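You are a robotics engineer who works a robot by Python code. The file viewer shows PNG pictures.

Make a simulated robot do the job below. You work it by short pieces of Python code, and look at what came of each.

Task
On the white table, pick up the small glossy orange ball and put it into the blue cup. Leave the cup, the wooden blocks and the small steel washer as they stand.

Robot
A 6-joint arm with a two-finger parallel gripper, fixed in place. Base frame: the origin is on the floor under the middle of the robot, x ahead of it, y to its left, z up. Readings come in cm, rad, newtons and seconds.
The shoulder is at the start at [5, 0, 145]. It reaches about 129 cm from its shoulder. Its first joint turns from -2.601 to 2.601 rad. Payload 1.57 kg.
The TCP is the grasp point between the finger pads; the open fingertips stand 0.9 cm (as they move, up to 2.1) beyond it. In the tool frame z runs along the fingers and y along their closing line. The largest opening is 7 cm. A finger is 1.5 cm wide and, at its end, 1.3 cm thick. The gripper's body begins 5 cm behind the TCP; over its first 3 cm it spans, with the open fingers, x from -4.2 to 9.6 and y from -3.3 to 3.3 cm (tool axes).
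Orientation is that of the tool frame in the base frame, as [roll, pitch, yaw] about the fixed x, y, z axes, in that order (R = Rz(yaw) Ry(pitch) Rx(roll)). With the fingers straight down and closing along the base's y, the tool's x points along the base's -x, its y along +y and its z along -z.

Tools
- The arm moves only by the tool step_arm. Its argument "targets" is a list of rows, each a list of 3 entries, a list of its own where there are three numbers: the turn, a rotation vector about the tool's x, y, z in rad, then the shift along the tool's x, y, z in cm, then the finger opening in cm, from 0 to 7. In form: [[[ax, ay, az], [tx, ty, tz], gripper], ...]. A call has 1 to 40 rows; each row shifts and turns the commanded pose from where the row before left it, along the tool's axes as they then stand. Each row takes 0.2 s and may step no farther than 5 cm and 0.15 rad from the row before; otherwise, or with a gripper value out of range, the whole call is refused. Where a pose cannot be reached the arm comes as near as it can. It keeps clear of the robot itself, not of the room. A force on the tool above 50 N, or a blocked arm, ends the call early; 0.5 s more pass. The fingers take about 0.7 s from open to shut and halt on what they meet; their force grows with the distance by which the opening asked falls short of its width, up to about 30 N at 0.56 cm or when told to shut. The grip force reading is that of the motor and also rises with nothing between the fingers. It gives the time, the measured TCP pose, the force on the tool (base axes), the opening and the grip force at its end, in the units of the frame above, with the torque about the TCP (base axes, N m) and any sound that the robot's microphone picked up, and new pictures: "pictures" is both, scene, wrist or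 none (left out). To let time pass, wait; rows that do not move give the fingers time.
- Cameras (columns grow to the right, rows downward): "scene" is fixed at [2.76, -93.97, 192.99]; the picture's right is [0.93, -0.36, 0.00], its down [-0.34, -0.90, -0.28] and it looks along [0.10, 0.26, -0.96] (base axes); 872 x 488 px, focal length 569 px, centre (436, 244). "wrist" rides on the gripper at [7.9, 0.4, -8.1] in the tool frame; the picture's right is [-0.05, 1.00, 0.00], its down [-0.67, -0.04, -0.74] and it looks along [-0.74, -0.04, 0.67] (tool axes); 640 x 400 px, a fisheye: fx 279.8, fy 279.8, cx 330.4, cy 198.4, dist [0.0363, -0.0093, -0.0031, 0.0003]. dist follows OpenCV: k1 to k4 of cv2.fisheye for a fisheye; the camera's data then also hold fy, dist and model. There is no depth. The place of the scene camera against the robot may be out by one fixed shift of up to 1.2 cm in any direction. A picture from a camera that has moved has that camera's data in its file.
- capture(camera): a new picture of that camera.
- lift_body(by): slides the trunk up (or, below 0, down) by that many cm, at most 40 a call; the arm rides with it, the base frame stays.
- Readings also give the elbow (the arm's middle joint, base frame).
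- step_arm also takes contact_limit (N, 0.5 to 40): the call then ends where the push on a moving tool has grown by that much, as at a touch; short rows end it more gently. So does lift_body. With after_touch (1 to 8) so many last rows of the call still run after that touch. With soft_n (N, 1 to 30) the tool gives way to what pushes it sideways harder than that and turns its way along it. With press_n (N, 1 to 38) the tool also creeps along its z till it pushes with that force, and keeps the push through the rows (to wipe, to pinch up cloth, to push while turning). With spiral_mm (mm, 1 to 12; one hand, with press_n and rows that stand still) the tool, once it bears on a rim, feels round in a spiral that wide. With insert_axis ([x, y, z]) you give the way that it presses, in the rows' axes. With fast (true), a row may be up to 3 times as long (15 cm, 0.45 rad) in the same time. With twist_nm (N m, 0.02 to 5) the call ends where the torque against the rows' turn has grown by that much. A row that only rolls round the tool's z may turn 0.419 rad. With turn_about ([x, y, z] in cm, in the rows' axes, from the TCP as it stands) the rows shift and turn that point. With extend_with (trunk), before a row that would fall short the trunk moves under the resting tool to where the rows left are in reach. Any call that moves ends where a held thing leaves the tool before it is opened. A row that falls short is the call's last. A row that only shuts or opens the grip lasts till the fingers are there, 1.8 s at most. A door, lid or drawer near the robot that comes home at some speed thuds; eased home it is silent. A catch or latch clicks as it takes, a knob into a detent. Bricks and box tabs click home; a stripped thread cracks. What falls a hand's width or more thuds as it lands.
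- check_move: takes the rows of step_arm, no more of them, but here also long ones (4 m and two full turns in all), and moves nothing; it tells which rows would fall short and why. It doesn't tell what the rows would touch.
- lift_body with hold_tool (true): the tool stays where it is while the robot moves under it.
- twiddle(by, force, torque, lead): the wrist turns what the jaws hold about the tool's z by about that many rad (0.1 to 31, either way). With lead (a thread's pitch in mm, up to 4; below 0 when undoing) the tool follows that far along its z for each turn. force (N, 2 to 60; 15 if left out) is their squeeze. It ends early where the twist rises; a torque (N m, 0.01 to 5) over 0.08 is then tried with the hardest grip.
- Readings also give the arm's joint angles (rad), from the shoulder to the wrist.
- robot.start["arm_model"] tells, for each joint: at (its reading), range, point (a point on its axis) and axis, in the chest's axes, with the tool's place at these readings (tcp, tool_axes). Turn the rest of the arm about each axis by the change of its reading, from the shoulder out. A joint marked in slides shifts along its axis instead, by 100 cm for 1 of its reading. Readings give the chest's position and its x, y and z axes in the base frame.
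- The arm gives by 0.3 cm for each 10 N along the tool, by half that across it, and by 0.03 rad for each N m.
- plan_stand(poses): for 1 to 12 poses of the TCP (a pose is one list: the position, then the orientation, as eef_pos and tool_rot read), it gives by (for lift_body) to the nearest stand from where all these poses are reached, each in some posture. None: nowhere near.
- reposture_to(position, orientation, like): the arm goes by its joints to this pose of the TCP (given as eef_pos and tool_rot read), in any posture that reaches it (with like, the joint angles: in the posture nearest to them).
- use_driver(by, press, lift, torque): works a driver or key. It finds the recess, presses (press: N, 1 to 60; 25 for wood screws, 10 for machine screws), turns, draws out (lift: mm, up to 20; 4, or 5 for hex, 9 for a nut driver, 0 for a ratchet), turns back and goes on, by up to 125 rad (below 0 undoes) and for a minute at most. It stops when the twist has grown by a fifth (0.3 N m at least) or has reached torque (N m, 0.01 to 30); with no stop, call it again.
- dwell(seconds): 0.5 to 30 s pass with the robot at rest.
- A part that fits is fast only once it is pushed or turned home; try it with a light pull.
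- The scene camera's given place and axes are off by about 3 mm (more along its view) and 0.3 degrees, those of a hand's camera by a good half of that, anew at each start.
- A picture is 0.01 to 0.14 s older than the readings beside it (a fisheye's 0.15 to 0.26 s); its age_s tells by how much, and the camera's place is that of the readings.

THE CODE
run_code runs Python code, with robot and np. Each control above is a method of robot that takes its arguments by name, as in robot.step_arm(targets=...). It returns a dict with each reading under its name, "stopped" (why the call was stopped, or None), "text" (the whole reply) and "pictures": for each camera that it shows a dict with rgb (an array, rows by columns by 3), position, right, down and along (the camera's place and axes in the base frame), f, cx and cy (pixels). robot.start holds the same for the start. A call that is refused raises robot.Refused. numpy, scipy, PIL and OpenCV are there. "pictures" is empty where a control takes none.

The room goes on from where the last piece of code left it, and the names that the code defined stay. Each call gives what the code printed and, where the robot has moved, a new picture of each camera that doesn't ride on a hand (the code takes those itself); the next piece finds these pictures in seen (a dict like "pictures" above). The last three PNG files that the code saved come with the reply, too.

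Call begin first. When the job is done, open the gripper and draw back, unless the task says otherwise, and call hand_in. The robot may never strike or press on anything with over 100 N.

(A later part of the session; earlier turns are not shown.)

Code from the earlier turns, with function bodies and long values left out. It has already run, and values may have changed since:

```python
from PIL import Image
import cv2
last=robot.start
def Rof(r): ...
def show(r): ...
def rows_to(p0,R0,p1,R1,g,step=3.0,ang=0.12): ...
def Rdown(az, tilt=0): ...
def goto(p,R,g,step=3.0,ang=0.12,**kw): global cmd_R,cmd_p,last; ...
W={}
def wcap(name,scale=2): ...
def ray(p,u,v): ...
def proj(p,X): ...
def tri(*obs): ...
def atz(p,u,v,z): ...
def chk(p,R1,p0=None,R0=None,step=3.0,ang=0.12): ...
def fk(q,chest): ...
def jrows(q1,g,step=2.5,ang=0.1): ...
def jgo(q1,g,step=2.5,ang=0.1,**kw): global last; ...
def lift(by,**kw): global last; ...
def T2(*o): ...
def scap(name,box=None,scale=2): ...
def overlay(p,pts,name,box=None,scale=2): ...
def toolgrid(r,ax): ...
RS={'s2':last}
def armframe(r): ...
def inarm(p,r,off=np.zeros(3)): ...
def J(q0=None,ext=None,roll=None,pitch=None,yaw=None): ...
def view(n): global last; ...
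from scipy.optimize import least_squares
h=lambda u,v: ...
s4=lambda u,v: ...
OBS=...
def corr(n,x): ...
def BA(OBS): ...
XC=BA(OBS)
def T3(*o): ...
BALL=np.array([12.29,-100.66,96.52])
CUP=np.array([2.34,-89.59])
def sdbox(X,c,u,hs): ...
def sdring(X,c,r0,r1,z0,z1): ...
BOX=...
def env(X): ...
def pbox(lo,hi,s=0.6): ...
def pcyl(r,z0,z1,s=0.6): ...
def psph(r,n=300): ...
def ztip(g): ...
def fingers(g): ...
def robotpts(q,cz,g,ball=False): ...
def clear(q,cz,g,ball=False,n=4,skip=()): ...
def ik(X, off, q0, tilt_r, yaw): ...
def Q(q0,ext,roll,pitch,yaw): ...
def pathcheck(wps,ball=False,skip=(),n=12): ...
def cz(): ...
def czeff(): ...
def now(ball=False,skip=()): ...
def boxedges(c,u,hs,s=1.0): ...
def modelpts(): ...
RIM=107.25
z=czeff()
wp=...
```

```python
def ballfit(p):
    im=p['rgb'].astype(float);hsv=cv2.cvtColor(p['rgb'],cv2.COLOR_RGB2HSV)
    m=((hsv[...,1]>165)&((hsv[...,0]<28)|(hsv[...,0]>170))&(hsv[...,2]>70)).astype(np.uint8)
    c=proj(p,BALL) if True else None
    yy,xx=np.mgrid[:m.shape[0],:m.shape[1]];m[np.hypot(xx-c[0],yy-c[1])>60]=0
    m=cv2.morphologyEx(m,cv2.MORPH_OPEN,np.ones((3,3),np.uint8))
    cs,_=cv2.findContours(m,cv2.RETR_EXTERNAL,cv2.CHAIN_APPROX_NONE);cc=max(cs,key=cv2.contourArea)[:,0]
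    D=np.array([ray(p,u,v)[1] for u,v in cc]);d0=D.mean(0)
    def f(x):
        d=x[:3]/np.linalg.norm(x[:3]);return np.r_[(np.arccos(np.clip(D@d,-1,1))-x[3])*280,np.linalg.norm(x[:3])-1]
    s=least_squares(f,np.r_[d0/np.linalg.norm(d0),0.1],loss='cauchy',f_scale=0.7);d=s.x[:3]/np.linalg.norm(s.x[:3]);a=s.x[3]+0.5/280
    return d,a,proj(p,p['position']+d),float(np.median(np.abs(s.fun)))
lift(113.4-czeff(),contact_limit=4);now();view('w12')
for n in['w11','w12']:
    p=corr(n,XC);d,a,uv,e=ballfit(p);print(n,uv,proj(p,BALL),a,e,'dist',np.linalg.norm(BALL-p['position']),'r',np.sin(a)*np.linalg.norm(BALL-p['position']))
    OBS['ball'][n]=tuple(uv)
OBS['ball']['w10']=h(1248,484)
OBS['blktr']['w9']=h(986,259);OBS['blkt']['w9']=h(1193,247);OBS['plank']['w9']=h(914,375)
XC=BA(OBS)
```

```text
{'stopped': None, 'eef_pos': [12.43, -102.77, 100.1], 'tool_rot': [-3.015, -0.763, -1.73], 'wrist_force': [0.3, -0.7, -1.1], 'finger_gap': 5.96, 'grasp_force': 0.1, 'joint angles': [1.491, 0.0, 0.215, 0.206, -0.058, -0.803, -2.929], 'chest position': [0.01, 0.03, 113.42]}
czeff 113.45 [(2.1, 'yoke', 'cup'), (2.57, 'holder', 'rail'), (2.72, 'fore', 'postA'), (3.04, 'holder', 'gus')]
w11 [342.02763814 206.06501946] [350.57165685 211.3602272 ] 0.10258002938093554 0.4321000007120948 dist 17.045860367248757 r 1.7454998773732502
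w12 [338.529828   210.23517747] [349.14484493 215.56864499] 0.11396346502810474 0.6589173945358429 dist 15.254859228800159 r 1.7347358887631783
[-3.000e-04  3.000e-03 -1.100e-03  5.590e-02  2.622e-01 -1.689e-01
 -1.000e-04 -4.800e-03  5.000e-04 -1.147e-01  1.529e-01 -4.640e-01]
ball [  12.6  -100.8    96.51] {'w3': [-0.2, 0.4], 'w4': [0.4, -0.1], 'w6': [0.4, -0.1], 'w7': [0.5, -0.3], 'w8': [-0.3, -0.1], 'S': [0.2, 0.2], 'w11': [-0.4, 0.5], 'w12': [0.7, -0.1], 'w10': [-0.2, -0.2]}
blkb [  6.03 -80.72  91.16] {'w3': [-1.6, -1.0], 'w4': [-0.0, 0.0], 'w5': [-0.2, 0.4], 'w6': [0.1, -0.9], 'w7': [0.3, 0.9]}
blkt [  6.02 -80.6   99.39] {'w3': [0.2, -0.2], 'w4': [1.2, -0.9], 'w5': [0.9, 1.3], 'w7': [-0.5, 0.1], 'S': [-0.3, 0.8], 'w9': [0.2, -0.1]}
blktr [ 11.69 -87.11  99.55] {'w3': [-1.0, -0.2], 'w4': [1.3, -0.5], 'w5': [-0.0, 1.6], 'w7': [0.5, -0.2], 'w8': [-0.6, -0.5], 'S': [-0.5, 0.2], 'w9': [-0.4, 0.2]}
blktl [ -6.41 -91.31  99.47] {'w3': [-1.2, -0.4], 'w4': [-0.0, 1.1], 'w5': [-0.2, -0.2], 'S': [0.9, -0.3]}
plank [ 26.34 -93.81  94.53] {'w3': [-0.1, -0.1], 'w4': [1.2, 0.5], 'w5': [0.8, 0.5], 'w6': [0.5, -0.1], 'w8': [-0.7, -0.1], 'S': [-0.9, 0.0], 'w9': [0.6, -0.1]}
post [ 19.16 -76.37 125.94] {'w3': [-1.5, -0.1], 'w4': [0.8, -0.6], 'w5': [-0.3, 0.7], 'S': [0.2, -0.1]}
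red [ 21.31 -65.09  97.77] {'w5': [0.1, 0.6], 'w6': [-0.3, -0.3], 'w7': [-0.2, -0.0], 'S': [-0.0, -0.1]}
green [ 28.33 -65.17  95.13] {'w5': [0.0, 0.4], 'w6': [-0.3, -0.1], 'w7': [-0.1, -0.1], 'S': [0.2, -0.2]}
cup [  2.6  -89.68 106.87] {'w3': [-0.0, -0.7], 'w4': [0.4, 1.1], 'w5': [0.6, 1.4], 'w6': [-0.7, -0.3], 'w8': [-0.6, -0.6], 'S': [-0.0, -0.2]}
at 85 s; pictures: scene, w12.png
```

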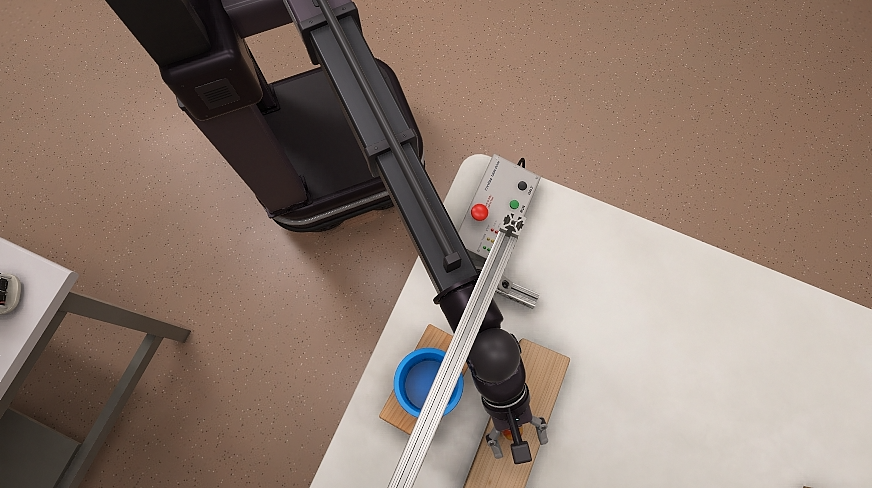

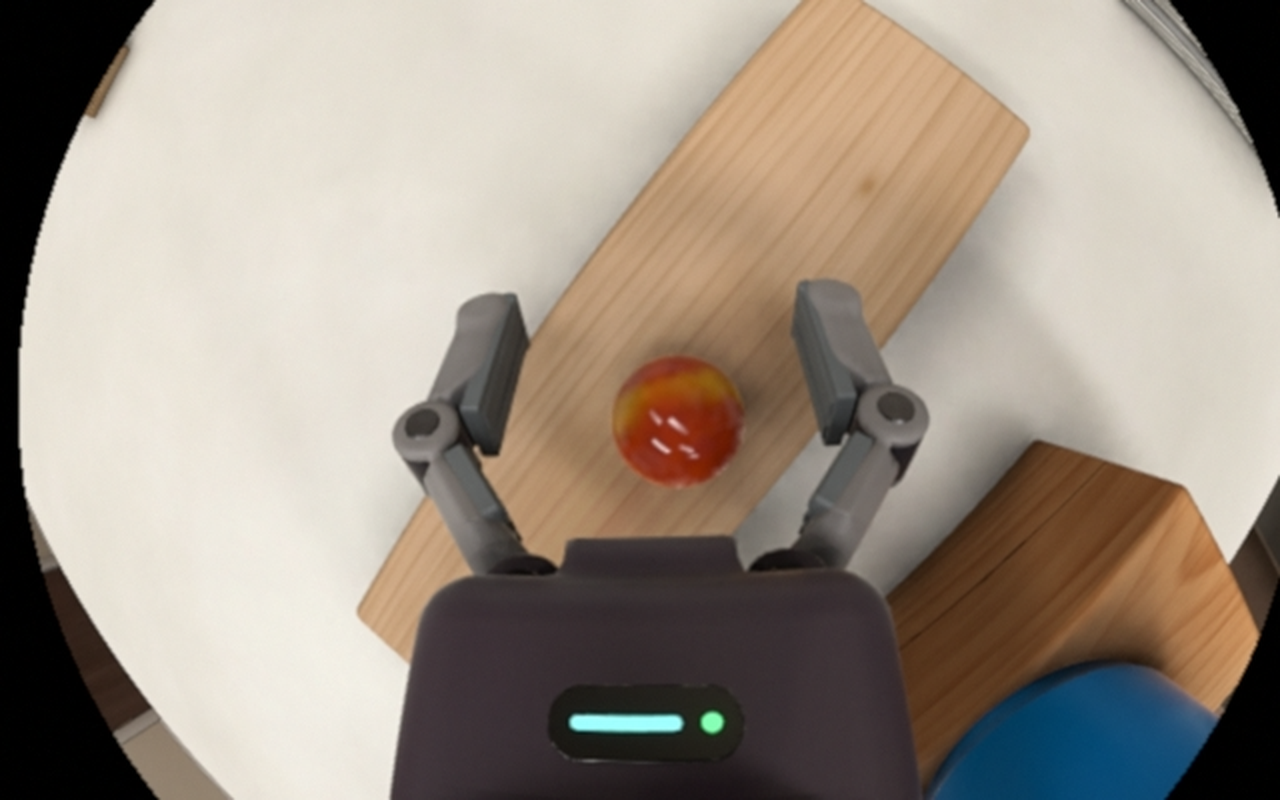

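```python
sh=np.array([0.27,-0.1,0.05])
BALL=np.array([12.6,-100.8,96.51]);CUP=np.array([2.6,-89.68])
for k,(c,u,hs) in list(BOX.items()): BOX[k]=(list(np.array(c)+(sh if k in('block','plank') else np.array([0.15,-0.1,0.1]))),u,hs)
def intool(X): return (Rof(last).T@(np.array(X)-np.array(last['eef_pos']))).round(2)
def ikz(X,off,q0,yaw,z):
    # fixed trunk: solve ext, roll, pitch; compensate model error by the present reading
    e=np.array(last['eef_pos'])-fk(last['joint angles'],[0,0,z])[0]
    def f(x):
        P,R=fk(Q(q0,x[0],x[1],x[2],yaw),[0,0,z]);return P+e+R@off-X
    x=least_squares(f,[last['joint angles'][2]*100+last['joint angles'][3]*100,last['joint angles'][4],last['joint angles'][5]]).x
    return Q(q0,x[0],x[1],x[2],yaw)
HELD=np.array([0,0,0.7])
lift(113.1-czeff(),contact_limit=4)
qg=ikz(BALL,HELD,1.486,-2.93,czeff());print(qg)
pathcheck([(np.array(last['joint angles']),czeff(),6),(qg,czeff(),6),(qg,czeff(),3.4)])
jgo(qg,6,step=0.7,ang=0.04,contact_limit=3);now();view('w13')
p=corr('w13',XC);d,a,uv,e=ballfit(p);Xb=p['position']+d*1.745/np.sin(a);print(Xb,intool(Xb),intool(BALL))
P=np.array(last['eef_pos']);R=Rof(last)
overlay(p,[(P+R@np.array([x,y,z]),(0,255,0)) for x in(-.75,.75) for y in(-2.98,2.98) for z in np.arange(-1.5,1.6,.5)]+[(P+R@HELD,(0,0,255))],'a.png',(180,100,480,300),4)
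```

```text
{'stopped': None, 'eef_pos': [12.7, -102.76, 99.63], 'tool_rot': [-3.017, -0.761, -1.733], 'wrist_force': [-0.8, 0.5, 0.5], 'finger_gap': 5.96, 'grasp_force': 0.0, 'joint angles': [1.489, 0.0, 0.215, 0.206, -0.059, -0.803, -2.927], 'chest position': [0.1, -0.03, 113.09]}
[ 1.486       0.          0.21530167  0.21530167 -0.06247718 -1.02636282
 -2.93      ]
to [  12.6 -100.4   97.1] [((0.88, np.float64(1.0)), ('fing', 'plank')), ((1.79, np.float64(1.0)), ('holder', 'rail')), ((1.83, np.float64(0.09)), ('yoke', 'cup')), ((2.6, np.float64(1.0)), ('holder', 'gus'))]
to [  12.6 -100.4   97.1] [((0.4, np.float64(1.0)), ('fing', 'plank')), ((1.79, np.float64(0.0)), ('holder', 'rail')), ((1.84, np.float64(0.0)), ('yoke', 'cup')), ((2.6, np.float64(0.0)), ('holder', 'gus'))]
{'stopped': None, 'eef_pos': [12.43, -100.35, 97.28], 'tool_rot': [-3.089, -0.549, -1.693], 'wrist_force': [-0.7, 0.1, -0.4], 'finger_gap': 5.96, 'grasp_force': 0.0, 'joint angles': [1.487, 0.0, 0.218, 0.211, -0.066, -1.023, -2.93], 'chest position': [0.1, -0.03, 113.11]}
czeff 113.12 [(1.05, 'fing', 'plank'), (1.7, 'yoke', 'cup'), (1.95, 'holder', 'rail'), (2.69, 'holder', 'gus')]
[  12.57551606 -100.85898073   96.51841564] [ 0.02 -0.17  0.91] [-0.03 -0.19  0.88]
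at 89 s; pictures: scene, w13.png, a.png
```

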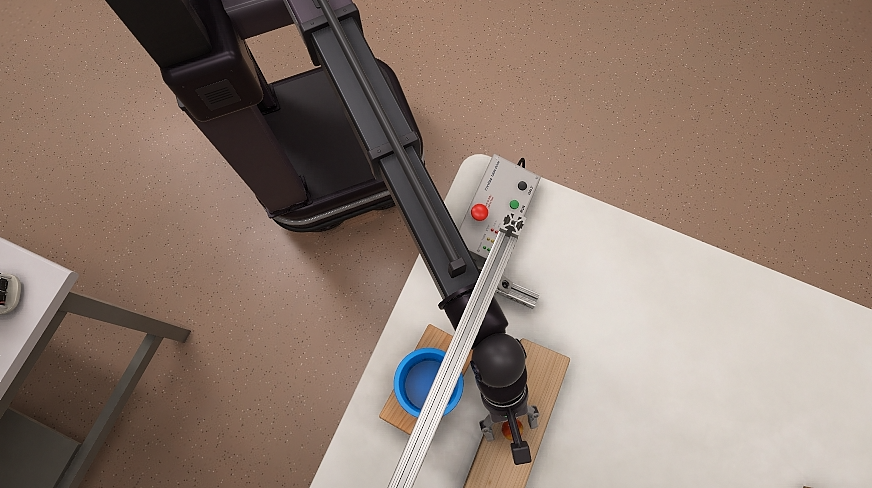

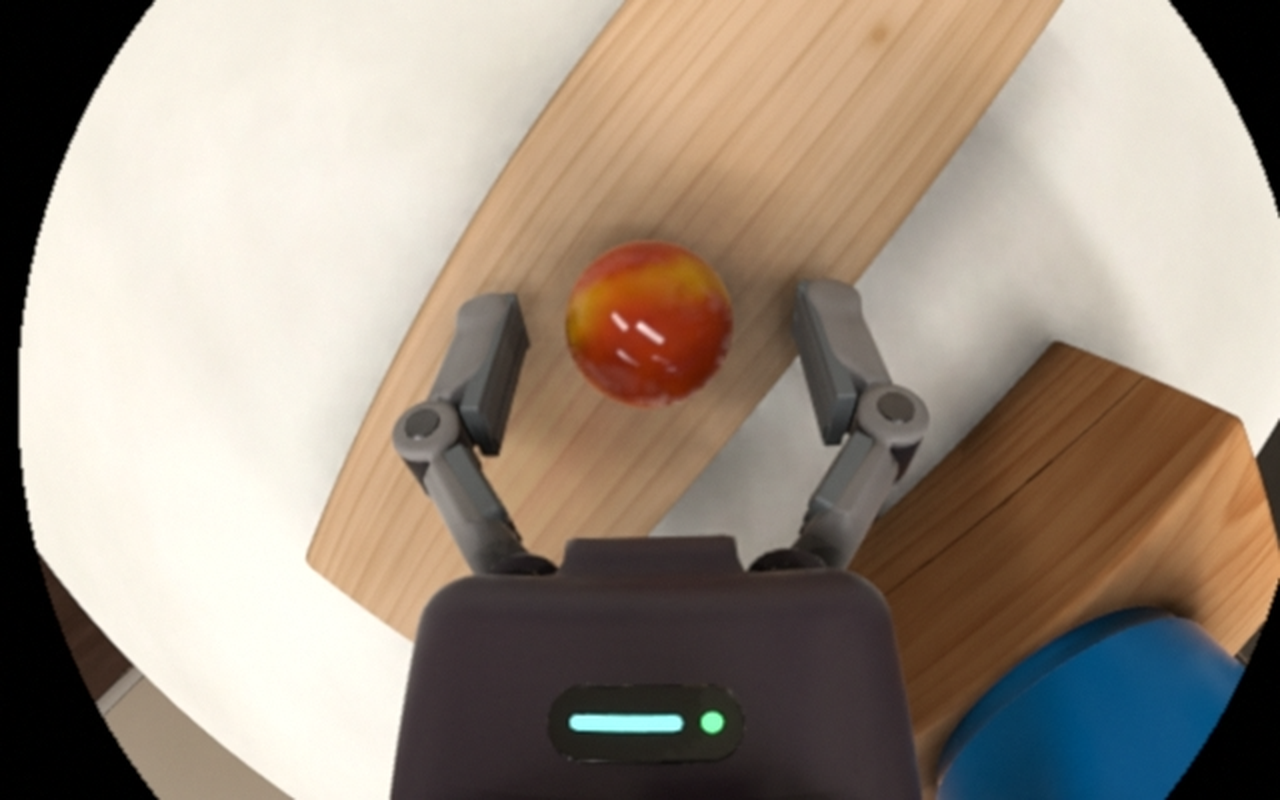

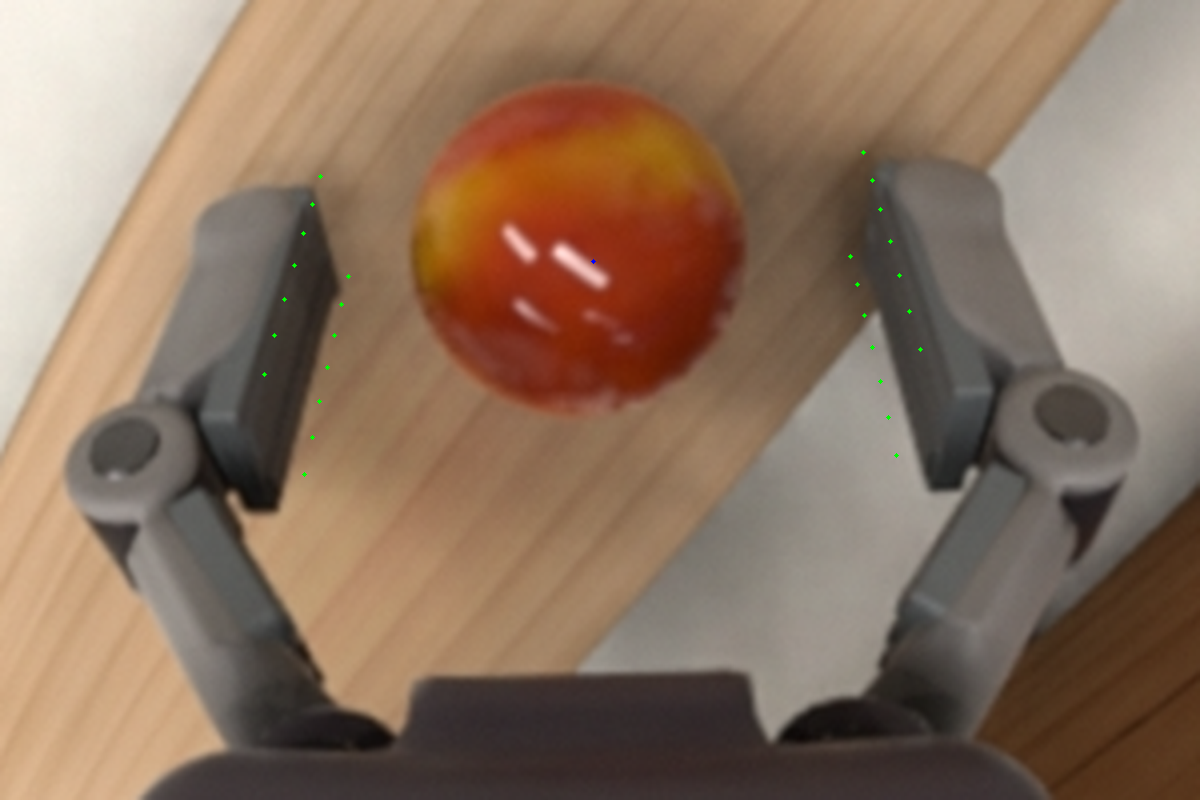

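```python
HELD=np.array([0.05,0,0.75])
qg=ikz(BALL,HELD,last['joint angles'][0],-2.93,czeff());print(qg)
rows=jrows(qg,6,0.5,0.04)+[[[0,0,0],[0,0,0],g] for g in(5.4,4.8,4.3,4.3)]
last=robot.step_arm(targets=rows,contact_limit=3);show(last);now();view('w14')
p=corr('w14',XC);d,a,uv,e=ballfit(p);Xb=p['position']+d*1.745/np.sin(a);print(Xb,intool(Xb),intool(BALL))
P=np.array(last['eef_pos']);R=Rof(last);g=last['finger_gap']
overlay(p,[(P+R@np.array([x,y,z]),(0,255,0)) for x in(-.75,.75) for y in(-g/2,g/2) for z in np.arange(-1.5,2.1,.5)]+[(P+R@HELD,(0,0,255))],'a.png',(180,100,480,300),4)
sp=corr(scap('s4'),XC)
overlay(sp,[(P+R@np.array([x,y,z]),(0,255,0)) for x in(-.75,.75) for y in(-g/2-1.3,g/2+1.3) for z in np.arange(-1.5,2.1,.5)]+[(BALL,(0,0,255))],'s4.png',(440,330,580,480),7)
```

```text
[ 1.487       0.          0.21577553  0.21577553 -0.05385218 -1.03651378
 -2.93      ]
{'stopped': None, 'eef_pos': [12.66, -100.42, 96.98], 'tool_rot': [-3.072, -0.531, -1.703], 'wrist_force': [-0.4, 0.5, 0.7], 'finger_gap': 4.28, 'grasp_force': 0.1, 'joint angles': [1.487, 0.0, 0.22, 0.211, -0.049, -1.038, -2.932], 'chest position': [0.1, -0.03, 113.11]}
czeff 112.98 [(0.33, 'fing', 'plank'), (1.79, 'yoke', 'cup'), (1.81, 'holder', 'rail'), (2.67, 'holder', 'gus')]
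[  12.6531049  -100.71985186   96.51730311] [0.02 0.01 0.55] [0.09 0.05 0.6 ]
at 91 s; pictures: scene, w14.png, a.png, s4.png
```

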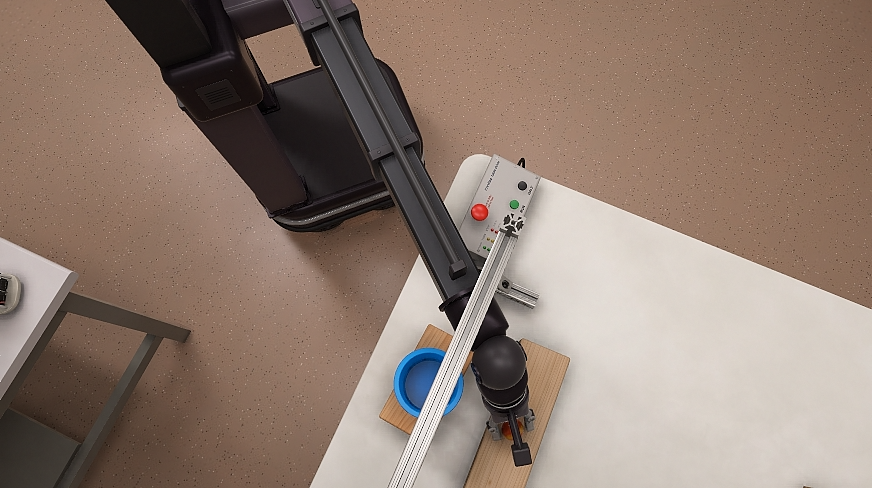

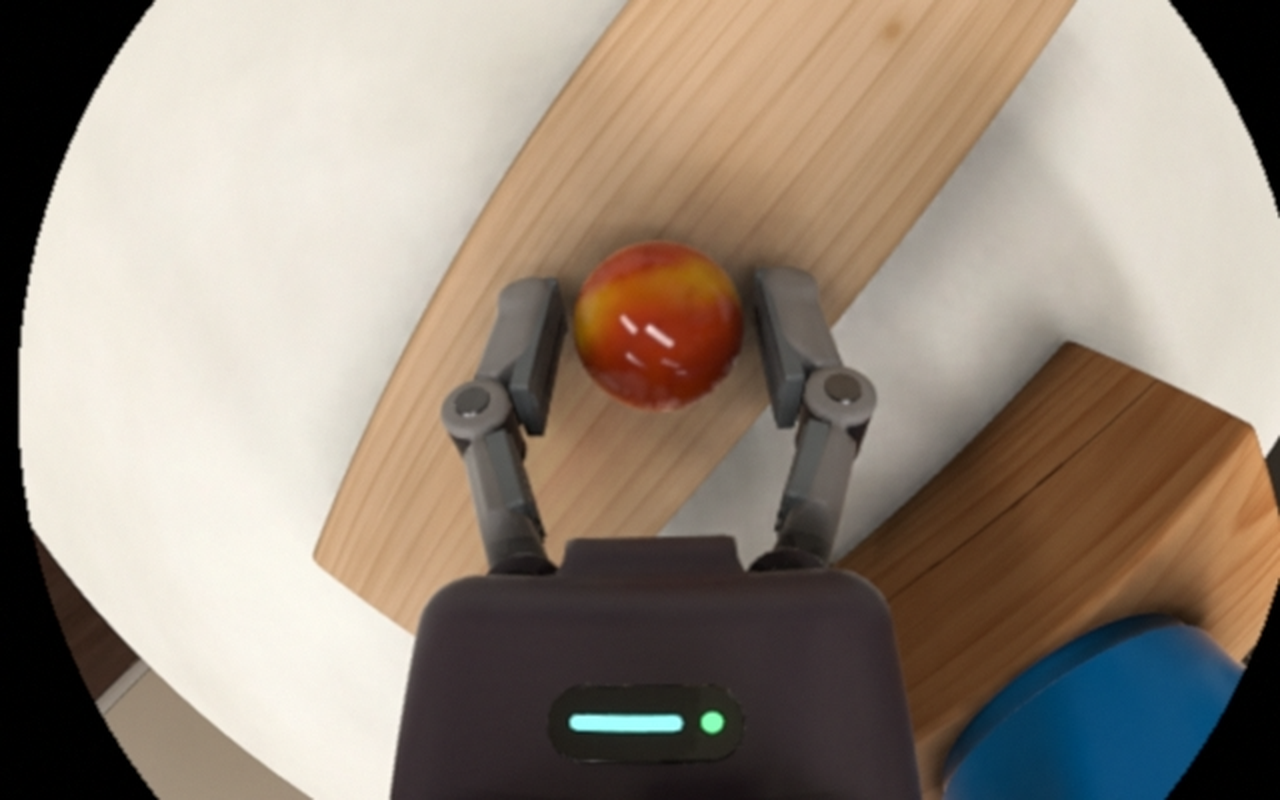

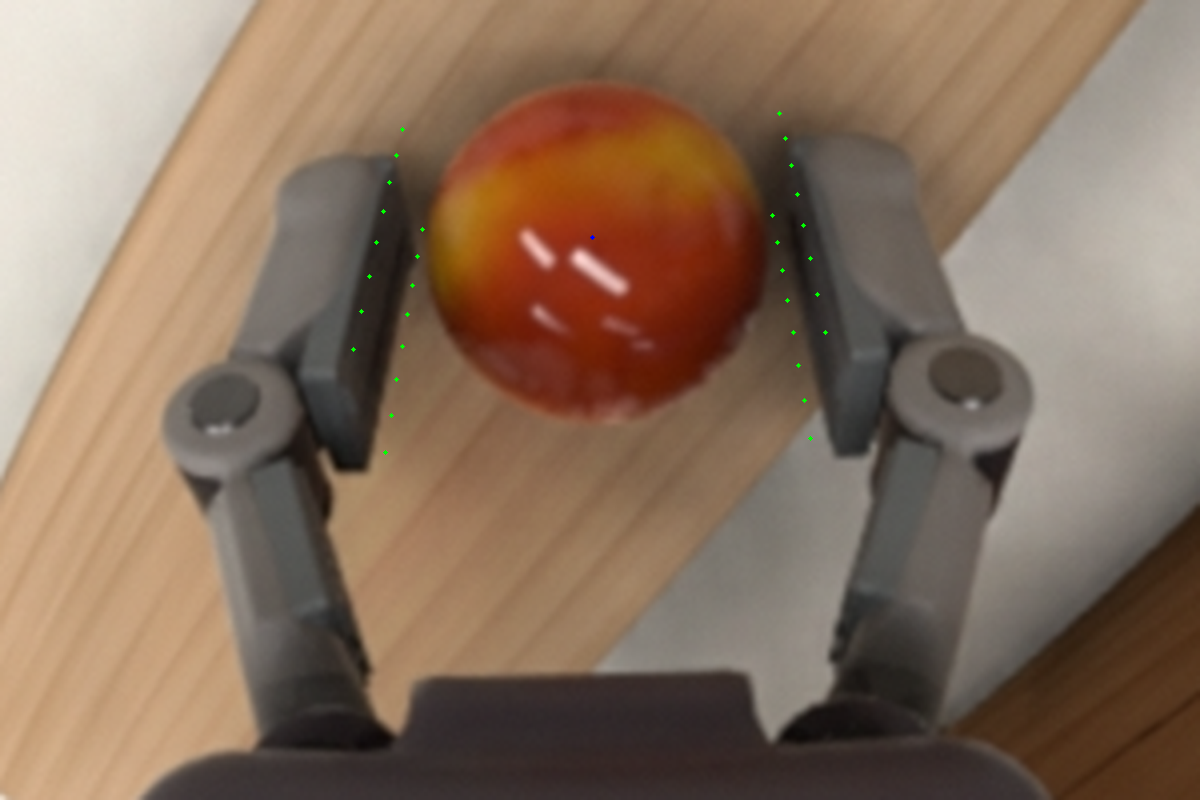

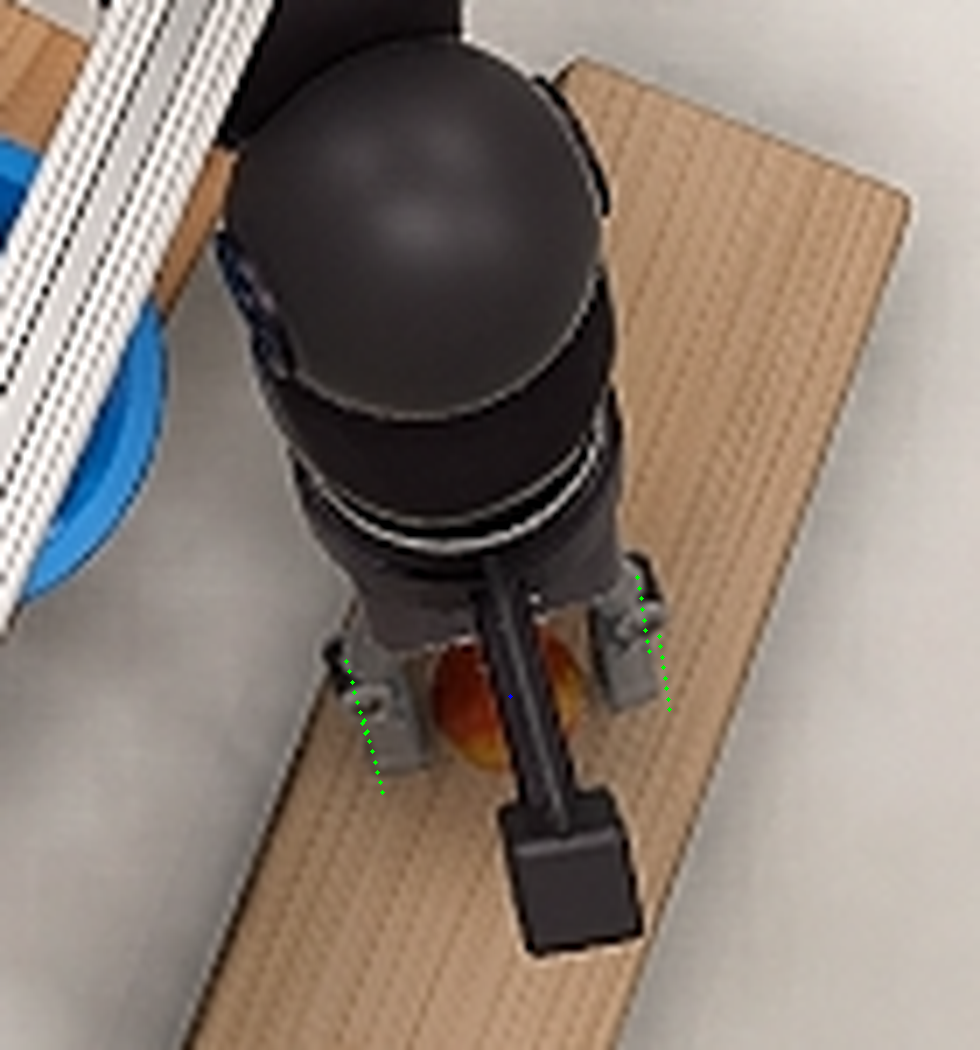

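```python
Z=[0,0,0]
last=robot.step_arm(targets=[[Z,Z,3.8],[Z,Z,3.8],[Z,Z,3.12],[Z,Z,3.12],[Z,Z,3.12],[Z,Z,3.12]]);print(last['text'])
view('w15');show(last)
```

```text
time_s: 93.2
eef_pos: [12.68, -100.42, 96.97]
tool_rot: [-3.072, -0.529, -1.703]
wrist_force: [-0.4, 0.5, 0.1]
mean force: [-0.07, 0.13, 0.02]
torque: [-0.02, 0.04, 0.0]
finger_gap: 3.53
grasp_force: 13.7
joint angles: [1.487, 0.0, 0.22, 0.213, -0.047, -1.04, -2.932]
elbow: [11.73, -80.97, 113.18]
joints allow a turn about the tool's z of: [5.934, 0.0]
trunk travel left (down, up): [-62.6, 34.4]
chest position: [0.09, -0.02, 113.11]
chest axes: [[1.0, 0.0, 0.0002], [0.0, 1.0, 0.0], [-0.0002, 0.0, 1.0]]
{'stopped': None, 'eef_pos': [12.68, -100.42, 96.97], 'tool_rot': [-3.072, -0.529, -1.703], 'wrist_force': [-0.3, 0.4, 0.3], 'finger_gap': 3.53, 'grasp_force': 14.5, 'joint angles': [1.487, 0.0, 0.22, 0.213, -0.047, -1.04, -2.932], 'chest position': [0.09, -0.02, 113.11]}
at 94 s; pictures: scene, w15.png
```

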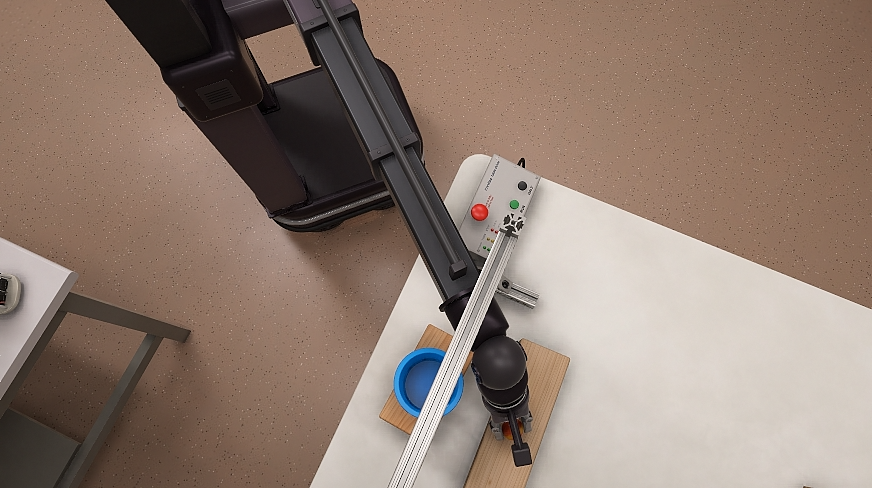

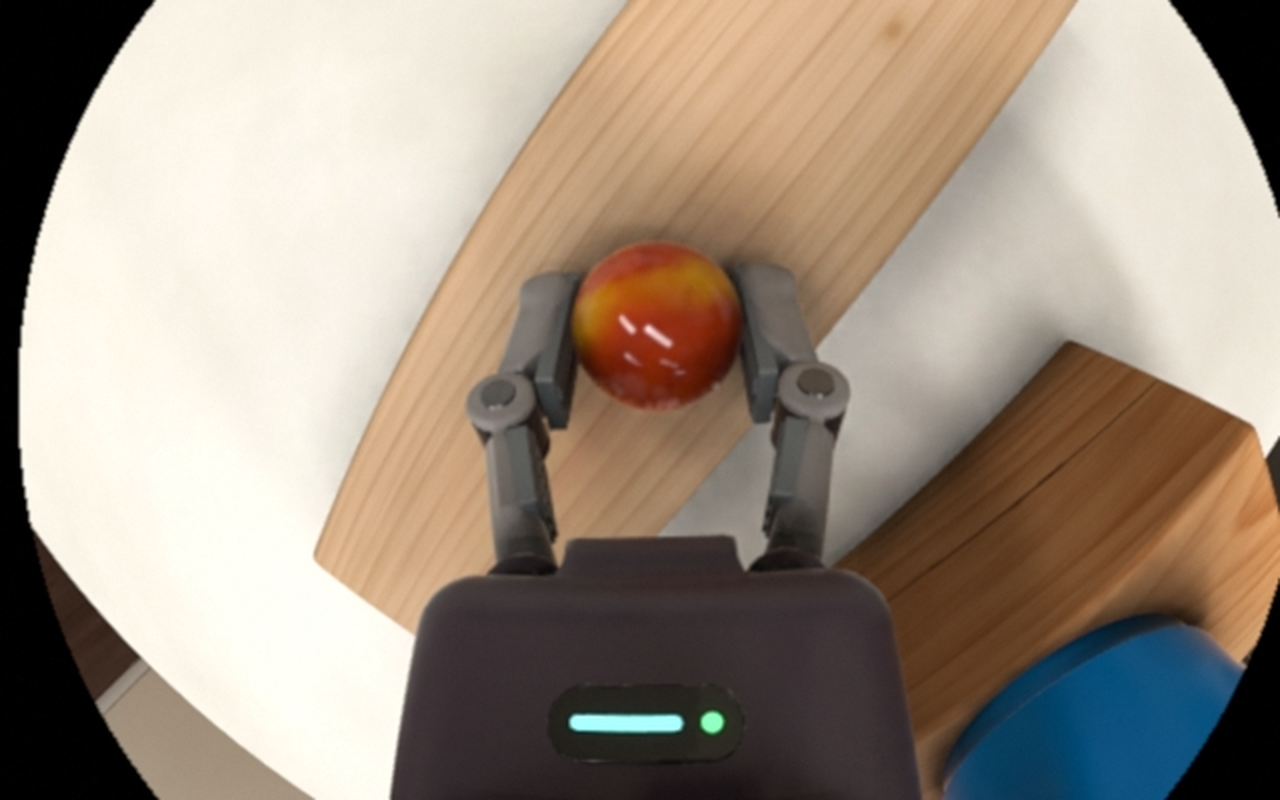

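```python
G=3.12;HELD=np.array([0,0,0.6])
lift(1.8,contact_limit=5);now(True);view('w16');show(last)
print(ballfit.__name__, [ballfit(corr(n,XC))[1:3] for n in['w15','w16']])
```

```text
{'stopped': None, 'eef_pos': [12.67, -100.52, 98.98], 'tool_rot': [-3.076, -0.537, -1.701], 'wrist_force': [-0.8, 0.9, 0.9], 'finger_gap': 3.49, 'grasp_force': 17.0, 'joint angles': [1.487, 0.0, 0.22, 0.211, -0.052, -1.031, -2.932], 'chest position': [-0.02, 0.05, 114.78]}
czeff 114.91 [(1.79, 'holder', 'rail'), (2.13, 'tube', 'gus'), (2.18, 'tube', 'gus2'), (2.25, 'fing', 'plank')]
{'stopped': None, 'eef_pos': [12.66, -100.53, 98.98], 'tool_rot': [-3.074, -0.531, -1.701], 'wrist_force': [1.4, -1.1, 1.8], 'finger_gap': 3.49, 'grasp_force': 14.7, 'joint angles': [1.487, 0.0, 0.22, 0.213, -0.047, -1.038, -2.932], 'chest position': [-0.01, -0.03, 114.82]}
ballfit [(np.float64(0.14534001851916417), array([328.13700264, 162.28024124])), (np.float64(0.12678627886533872), array([329.51022411, 155.15219387]))]
at 97 s; pictures: scene, w16.png
```

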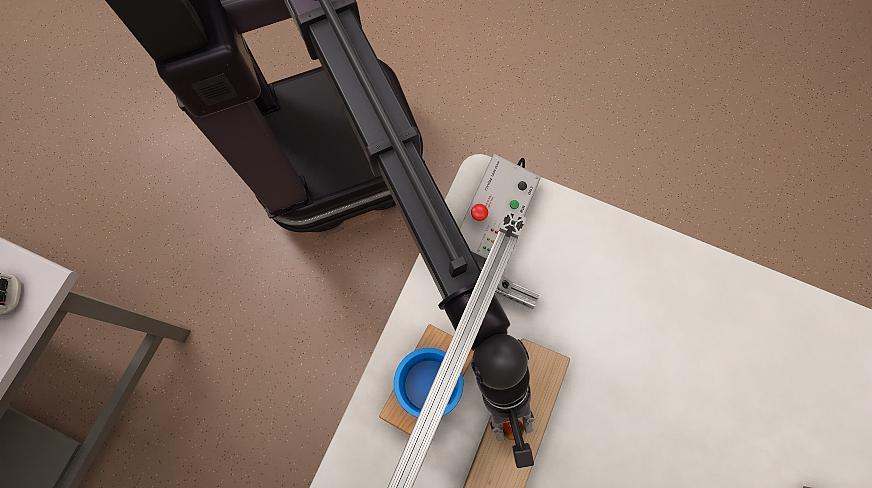

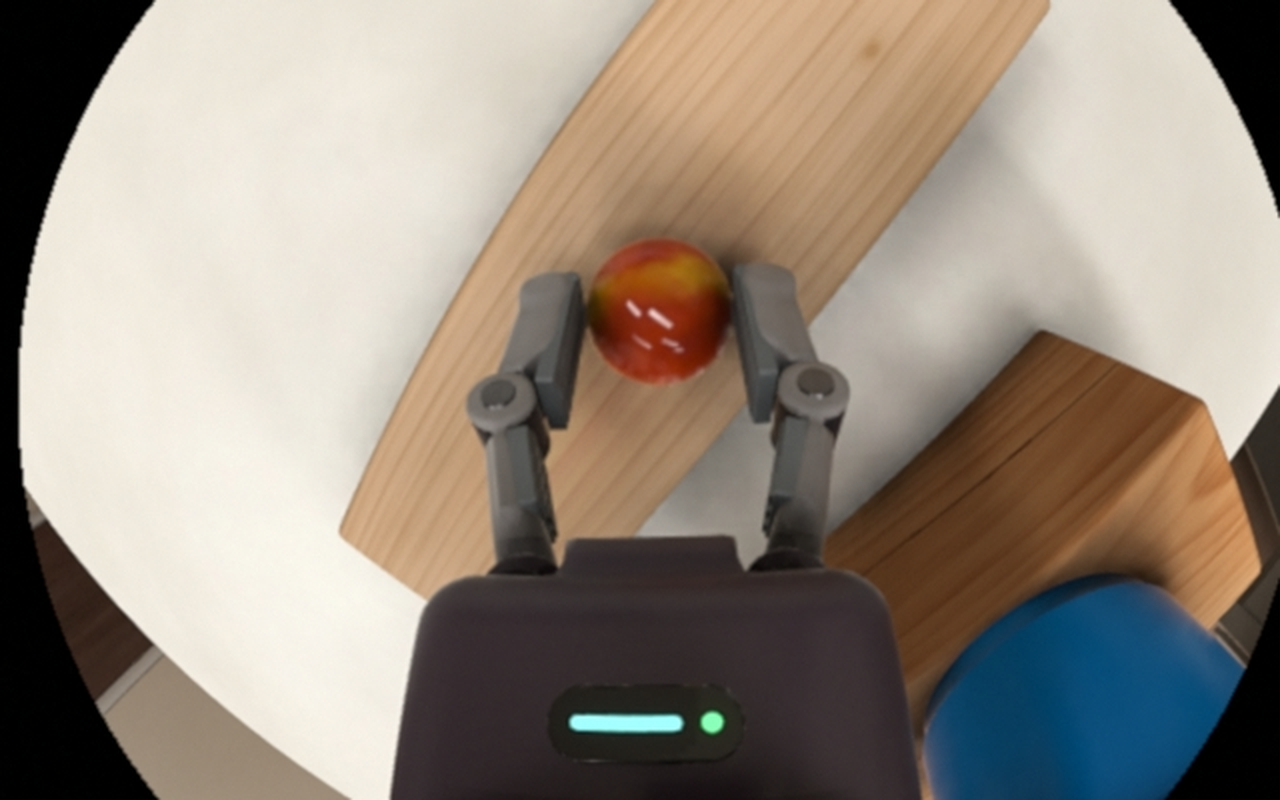

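```python
last=robot.dwell(seconds=1.5);print(last['text'])
p=corr(wcap('w17'),XC);d,a,uv,e=ballfit(p);Xb=p['position']+d*1.745/np.sin(a);print(Xb,intool(Xb),intool(BALL),e)
ims=[Image.fromarray(W[n]['rgb']).crop((230,100,430,240)).resize((1000,700),Image.LANCZOS) for n in['w15','w17']]
o=Image.new('RGB',(1000,1400));o.paste(ims[0],(0,0));o.paste(ims[1],(0,700));o.save('a.png')
scap('s5',(460,360,570,480),8)
```

```text
time_s: 98.4
eef_pos: [12.66, -100.52, 98.98]
tool_rot: [-3.074, -0.531, -1.701]
wrist_force: [0.0, 0.1, 0.8]
mean force: [0.29, -0.67, 1.72]
torque: [-0.02, -0.02, -0.02]
finger_gap: 3.49
grasp_force: 15.3
joint angles: [1.487, 0.0, 0.22, 0.213, -0.047, -1.038, -2.932]
elbow: [11.88, -81.11, 114.84]
trunk travel left (down, up): [-64.4, 32.6]
chest position: [-0.01, -0.03, 114.82]
chest axes: [[1.0, 0.0, 0.0002], [0.0, 1.0, -0.0001], [-0.0002, 0.0001, 1.0]]
[  12.60528347 -100.90140817   96.6025467 ] [-0.87  0.16  2.24] [-1.    0.18  2.27] 0.5697557439706563
at 98 s; pictures: scene, w17.png, a.png, s5.png
```

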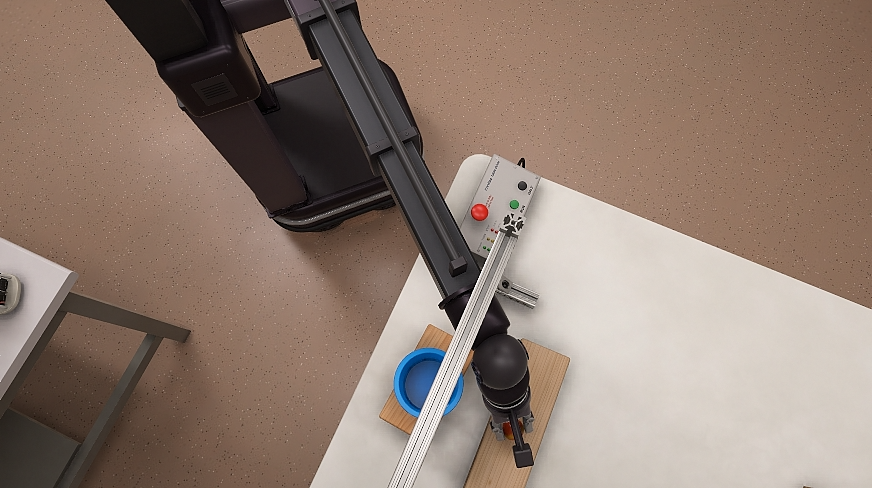

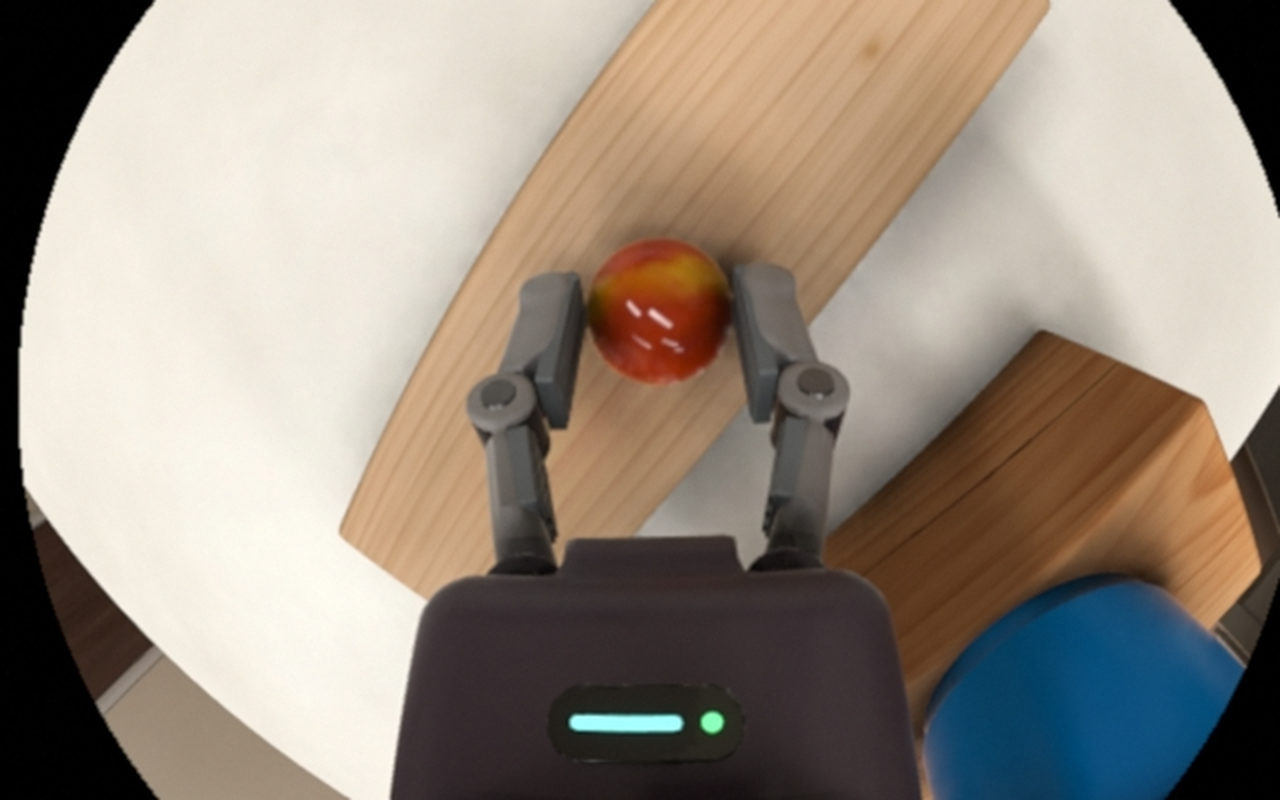

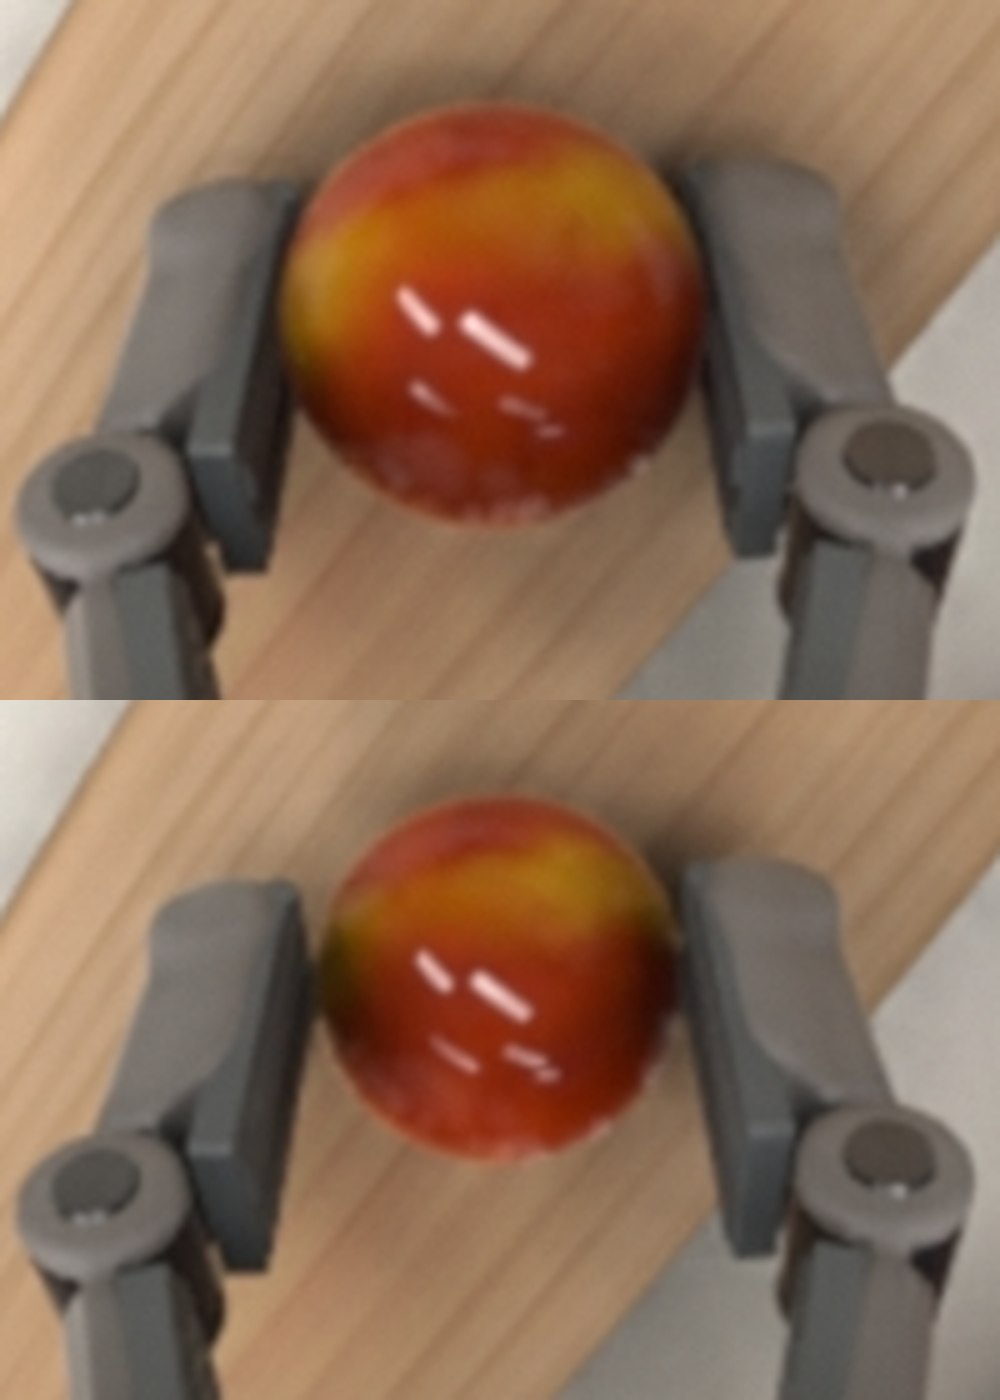

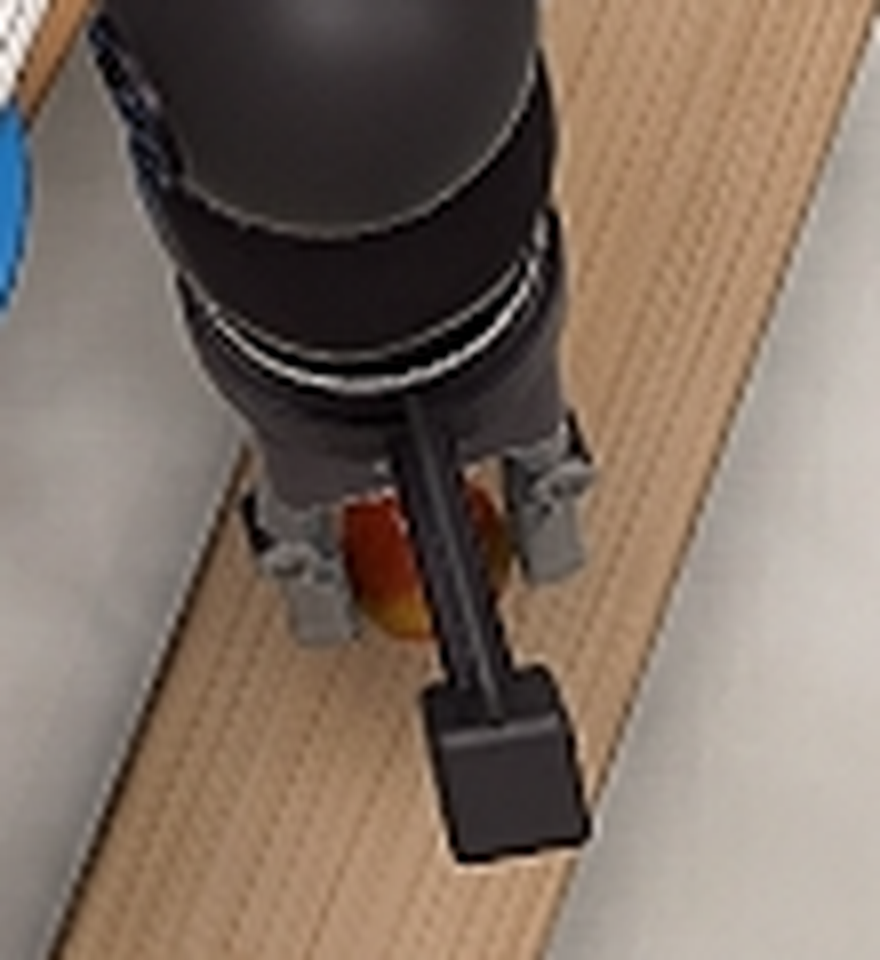

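```python
def grip(g,n=4):
    global last
    last=robot.step_arm(targets=[[Z,Z,g]]*n);return last
def meas(n,t=1.5):
    global last
    last=robot.dwell(seconds=t);RS[n]=last
    p=corr(wcap(n),XC);d,a,uv,e=ballfit(p);Xb=p['position']+d*1.745/np.sin(a)
    print(n,'tcp',last['eef_pos'],'F',last.get('mean force',last['wrist_force']),'gap',last['finger_gap'],'gf',last['grasp_force'],'ball',Xb.round(2),'in tool',intool(Xb),'a',round(a,4),uv.round(1))
    return Xb
grip(4.4);meas('m0')
lift(-1.85,contact_limit=4);meas('m1')
```

```text
m0 tcp [12.64, -100.53, 98.96] F [0.04, 0.16, -0.13] gap 4.34 gf 0.0 ball [  12.63 -100.91   96.55] in tool [-0.9   0.11  2.27] a 0.1266 [328.7 155.2]
{'stopped': None, 'eef_pos': [12.65, -100.46, 97.06], 'tool_rot': [-3.074, -0.529, -1.702], 'wrist_force': [0.5, -0.9, 0.2], 'finger_gap': 4.34, 'grasp_force': 0.0, 'joint angles': [1.487, 0.0, 0.22, 0.211, -0.047, -1.038, -2.932], 'chest position': [0.07, -0.06, 113.05]}
m1 tcp [12.65, -100.45, 97.08] F [0.05, 0.01, 0.08] gap 4.34 gf 0.0 ball [  12.7  -100.92   96.64] in tool [ 0.18 -0.07  0.62] a 0.1464 [324.3 161.5]
at 104 s; pictures: scene, m0.png, m1.png
```

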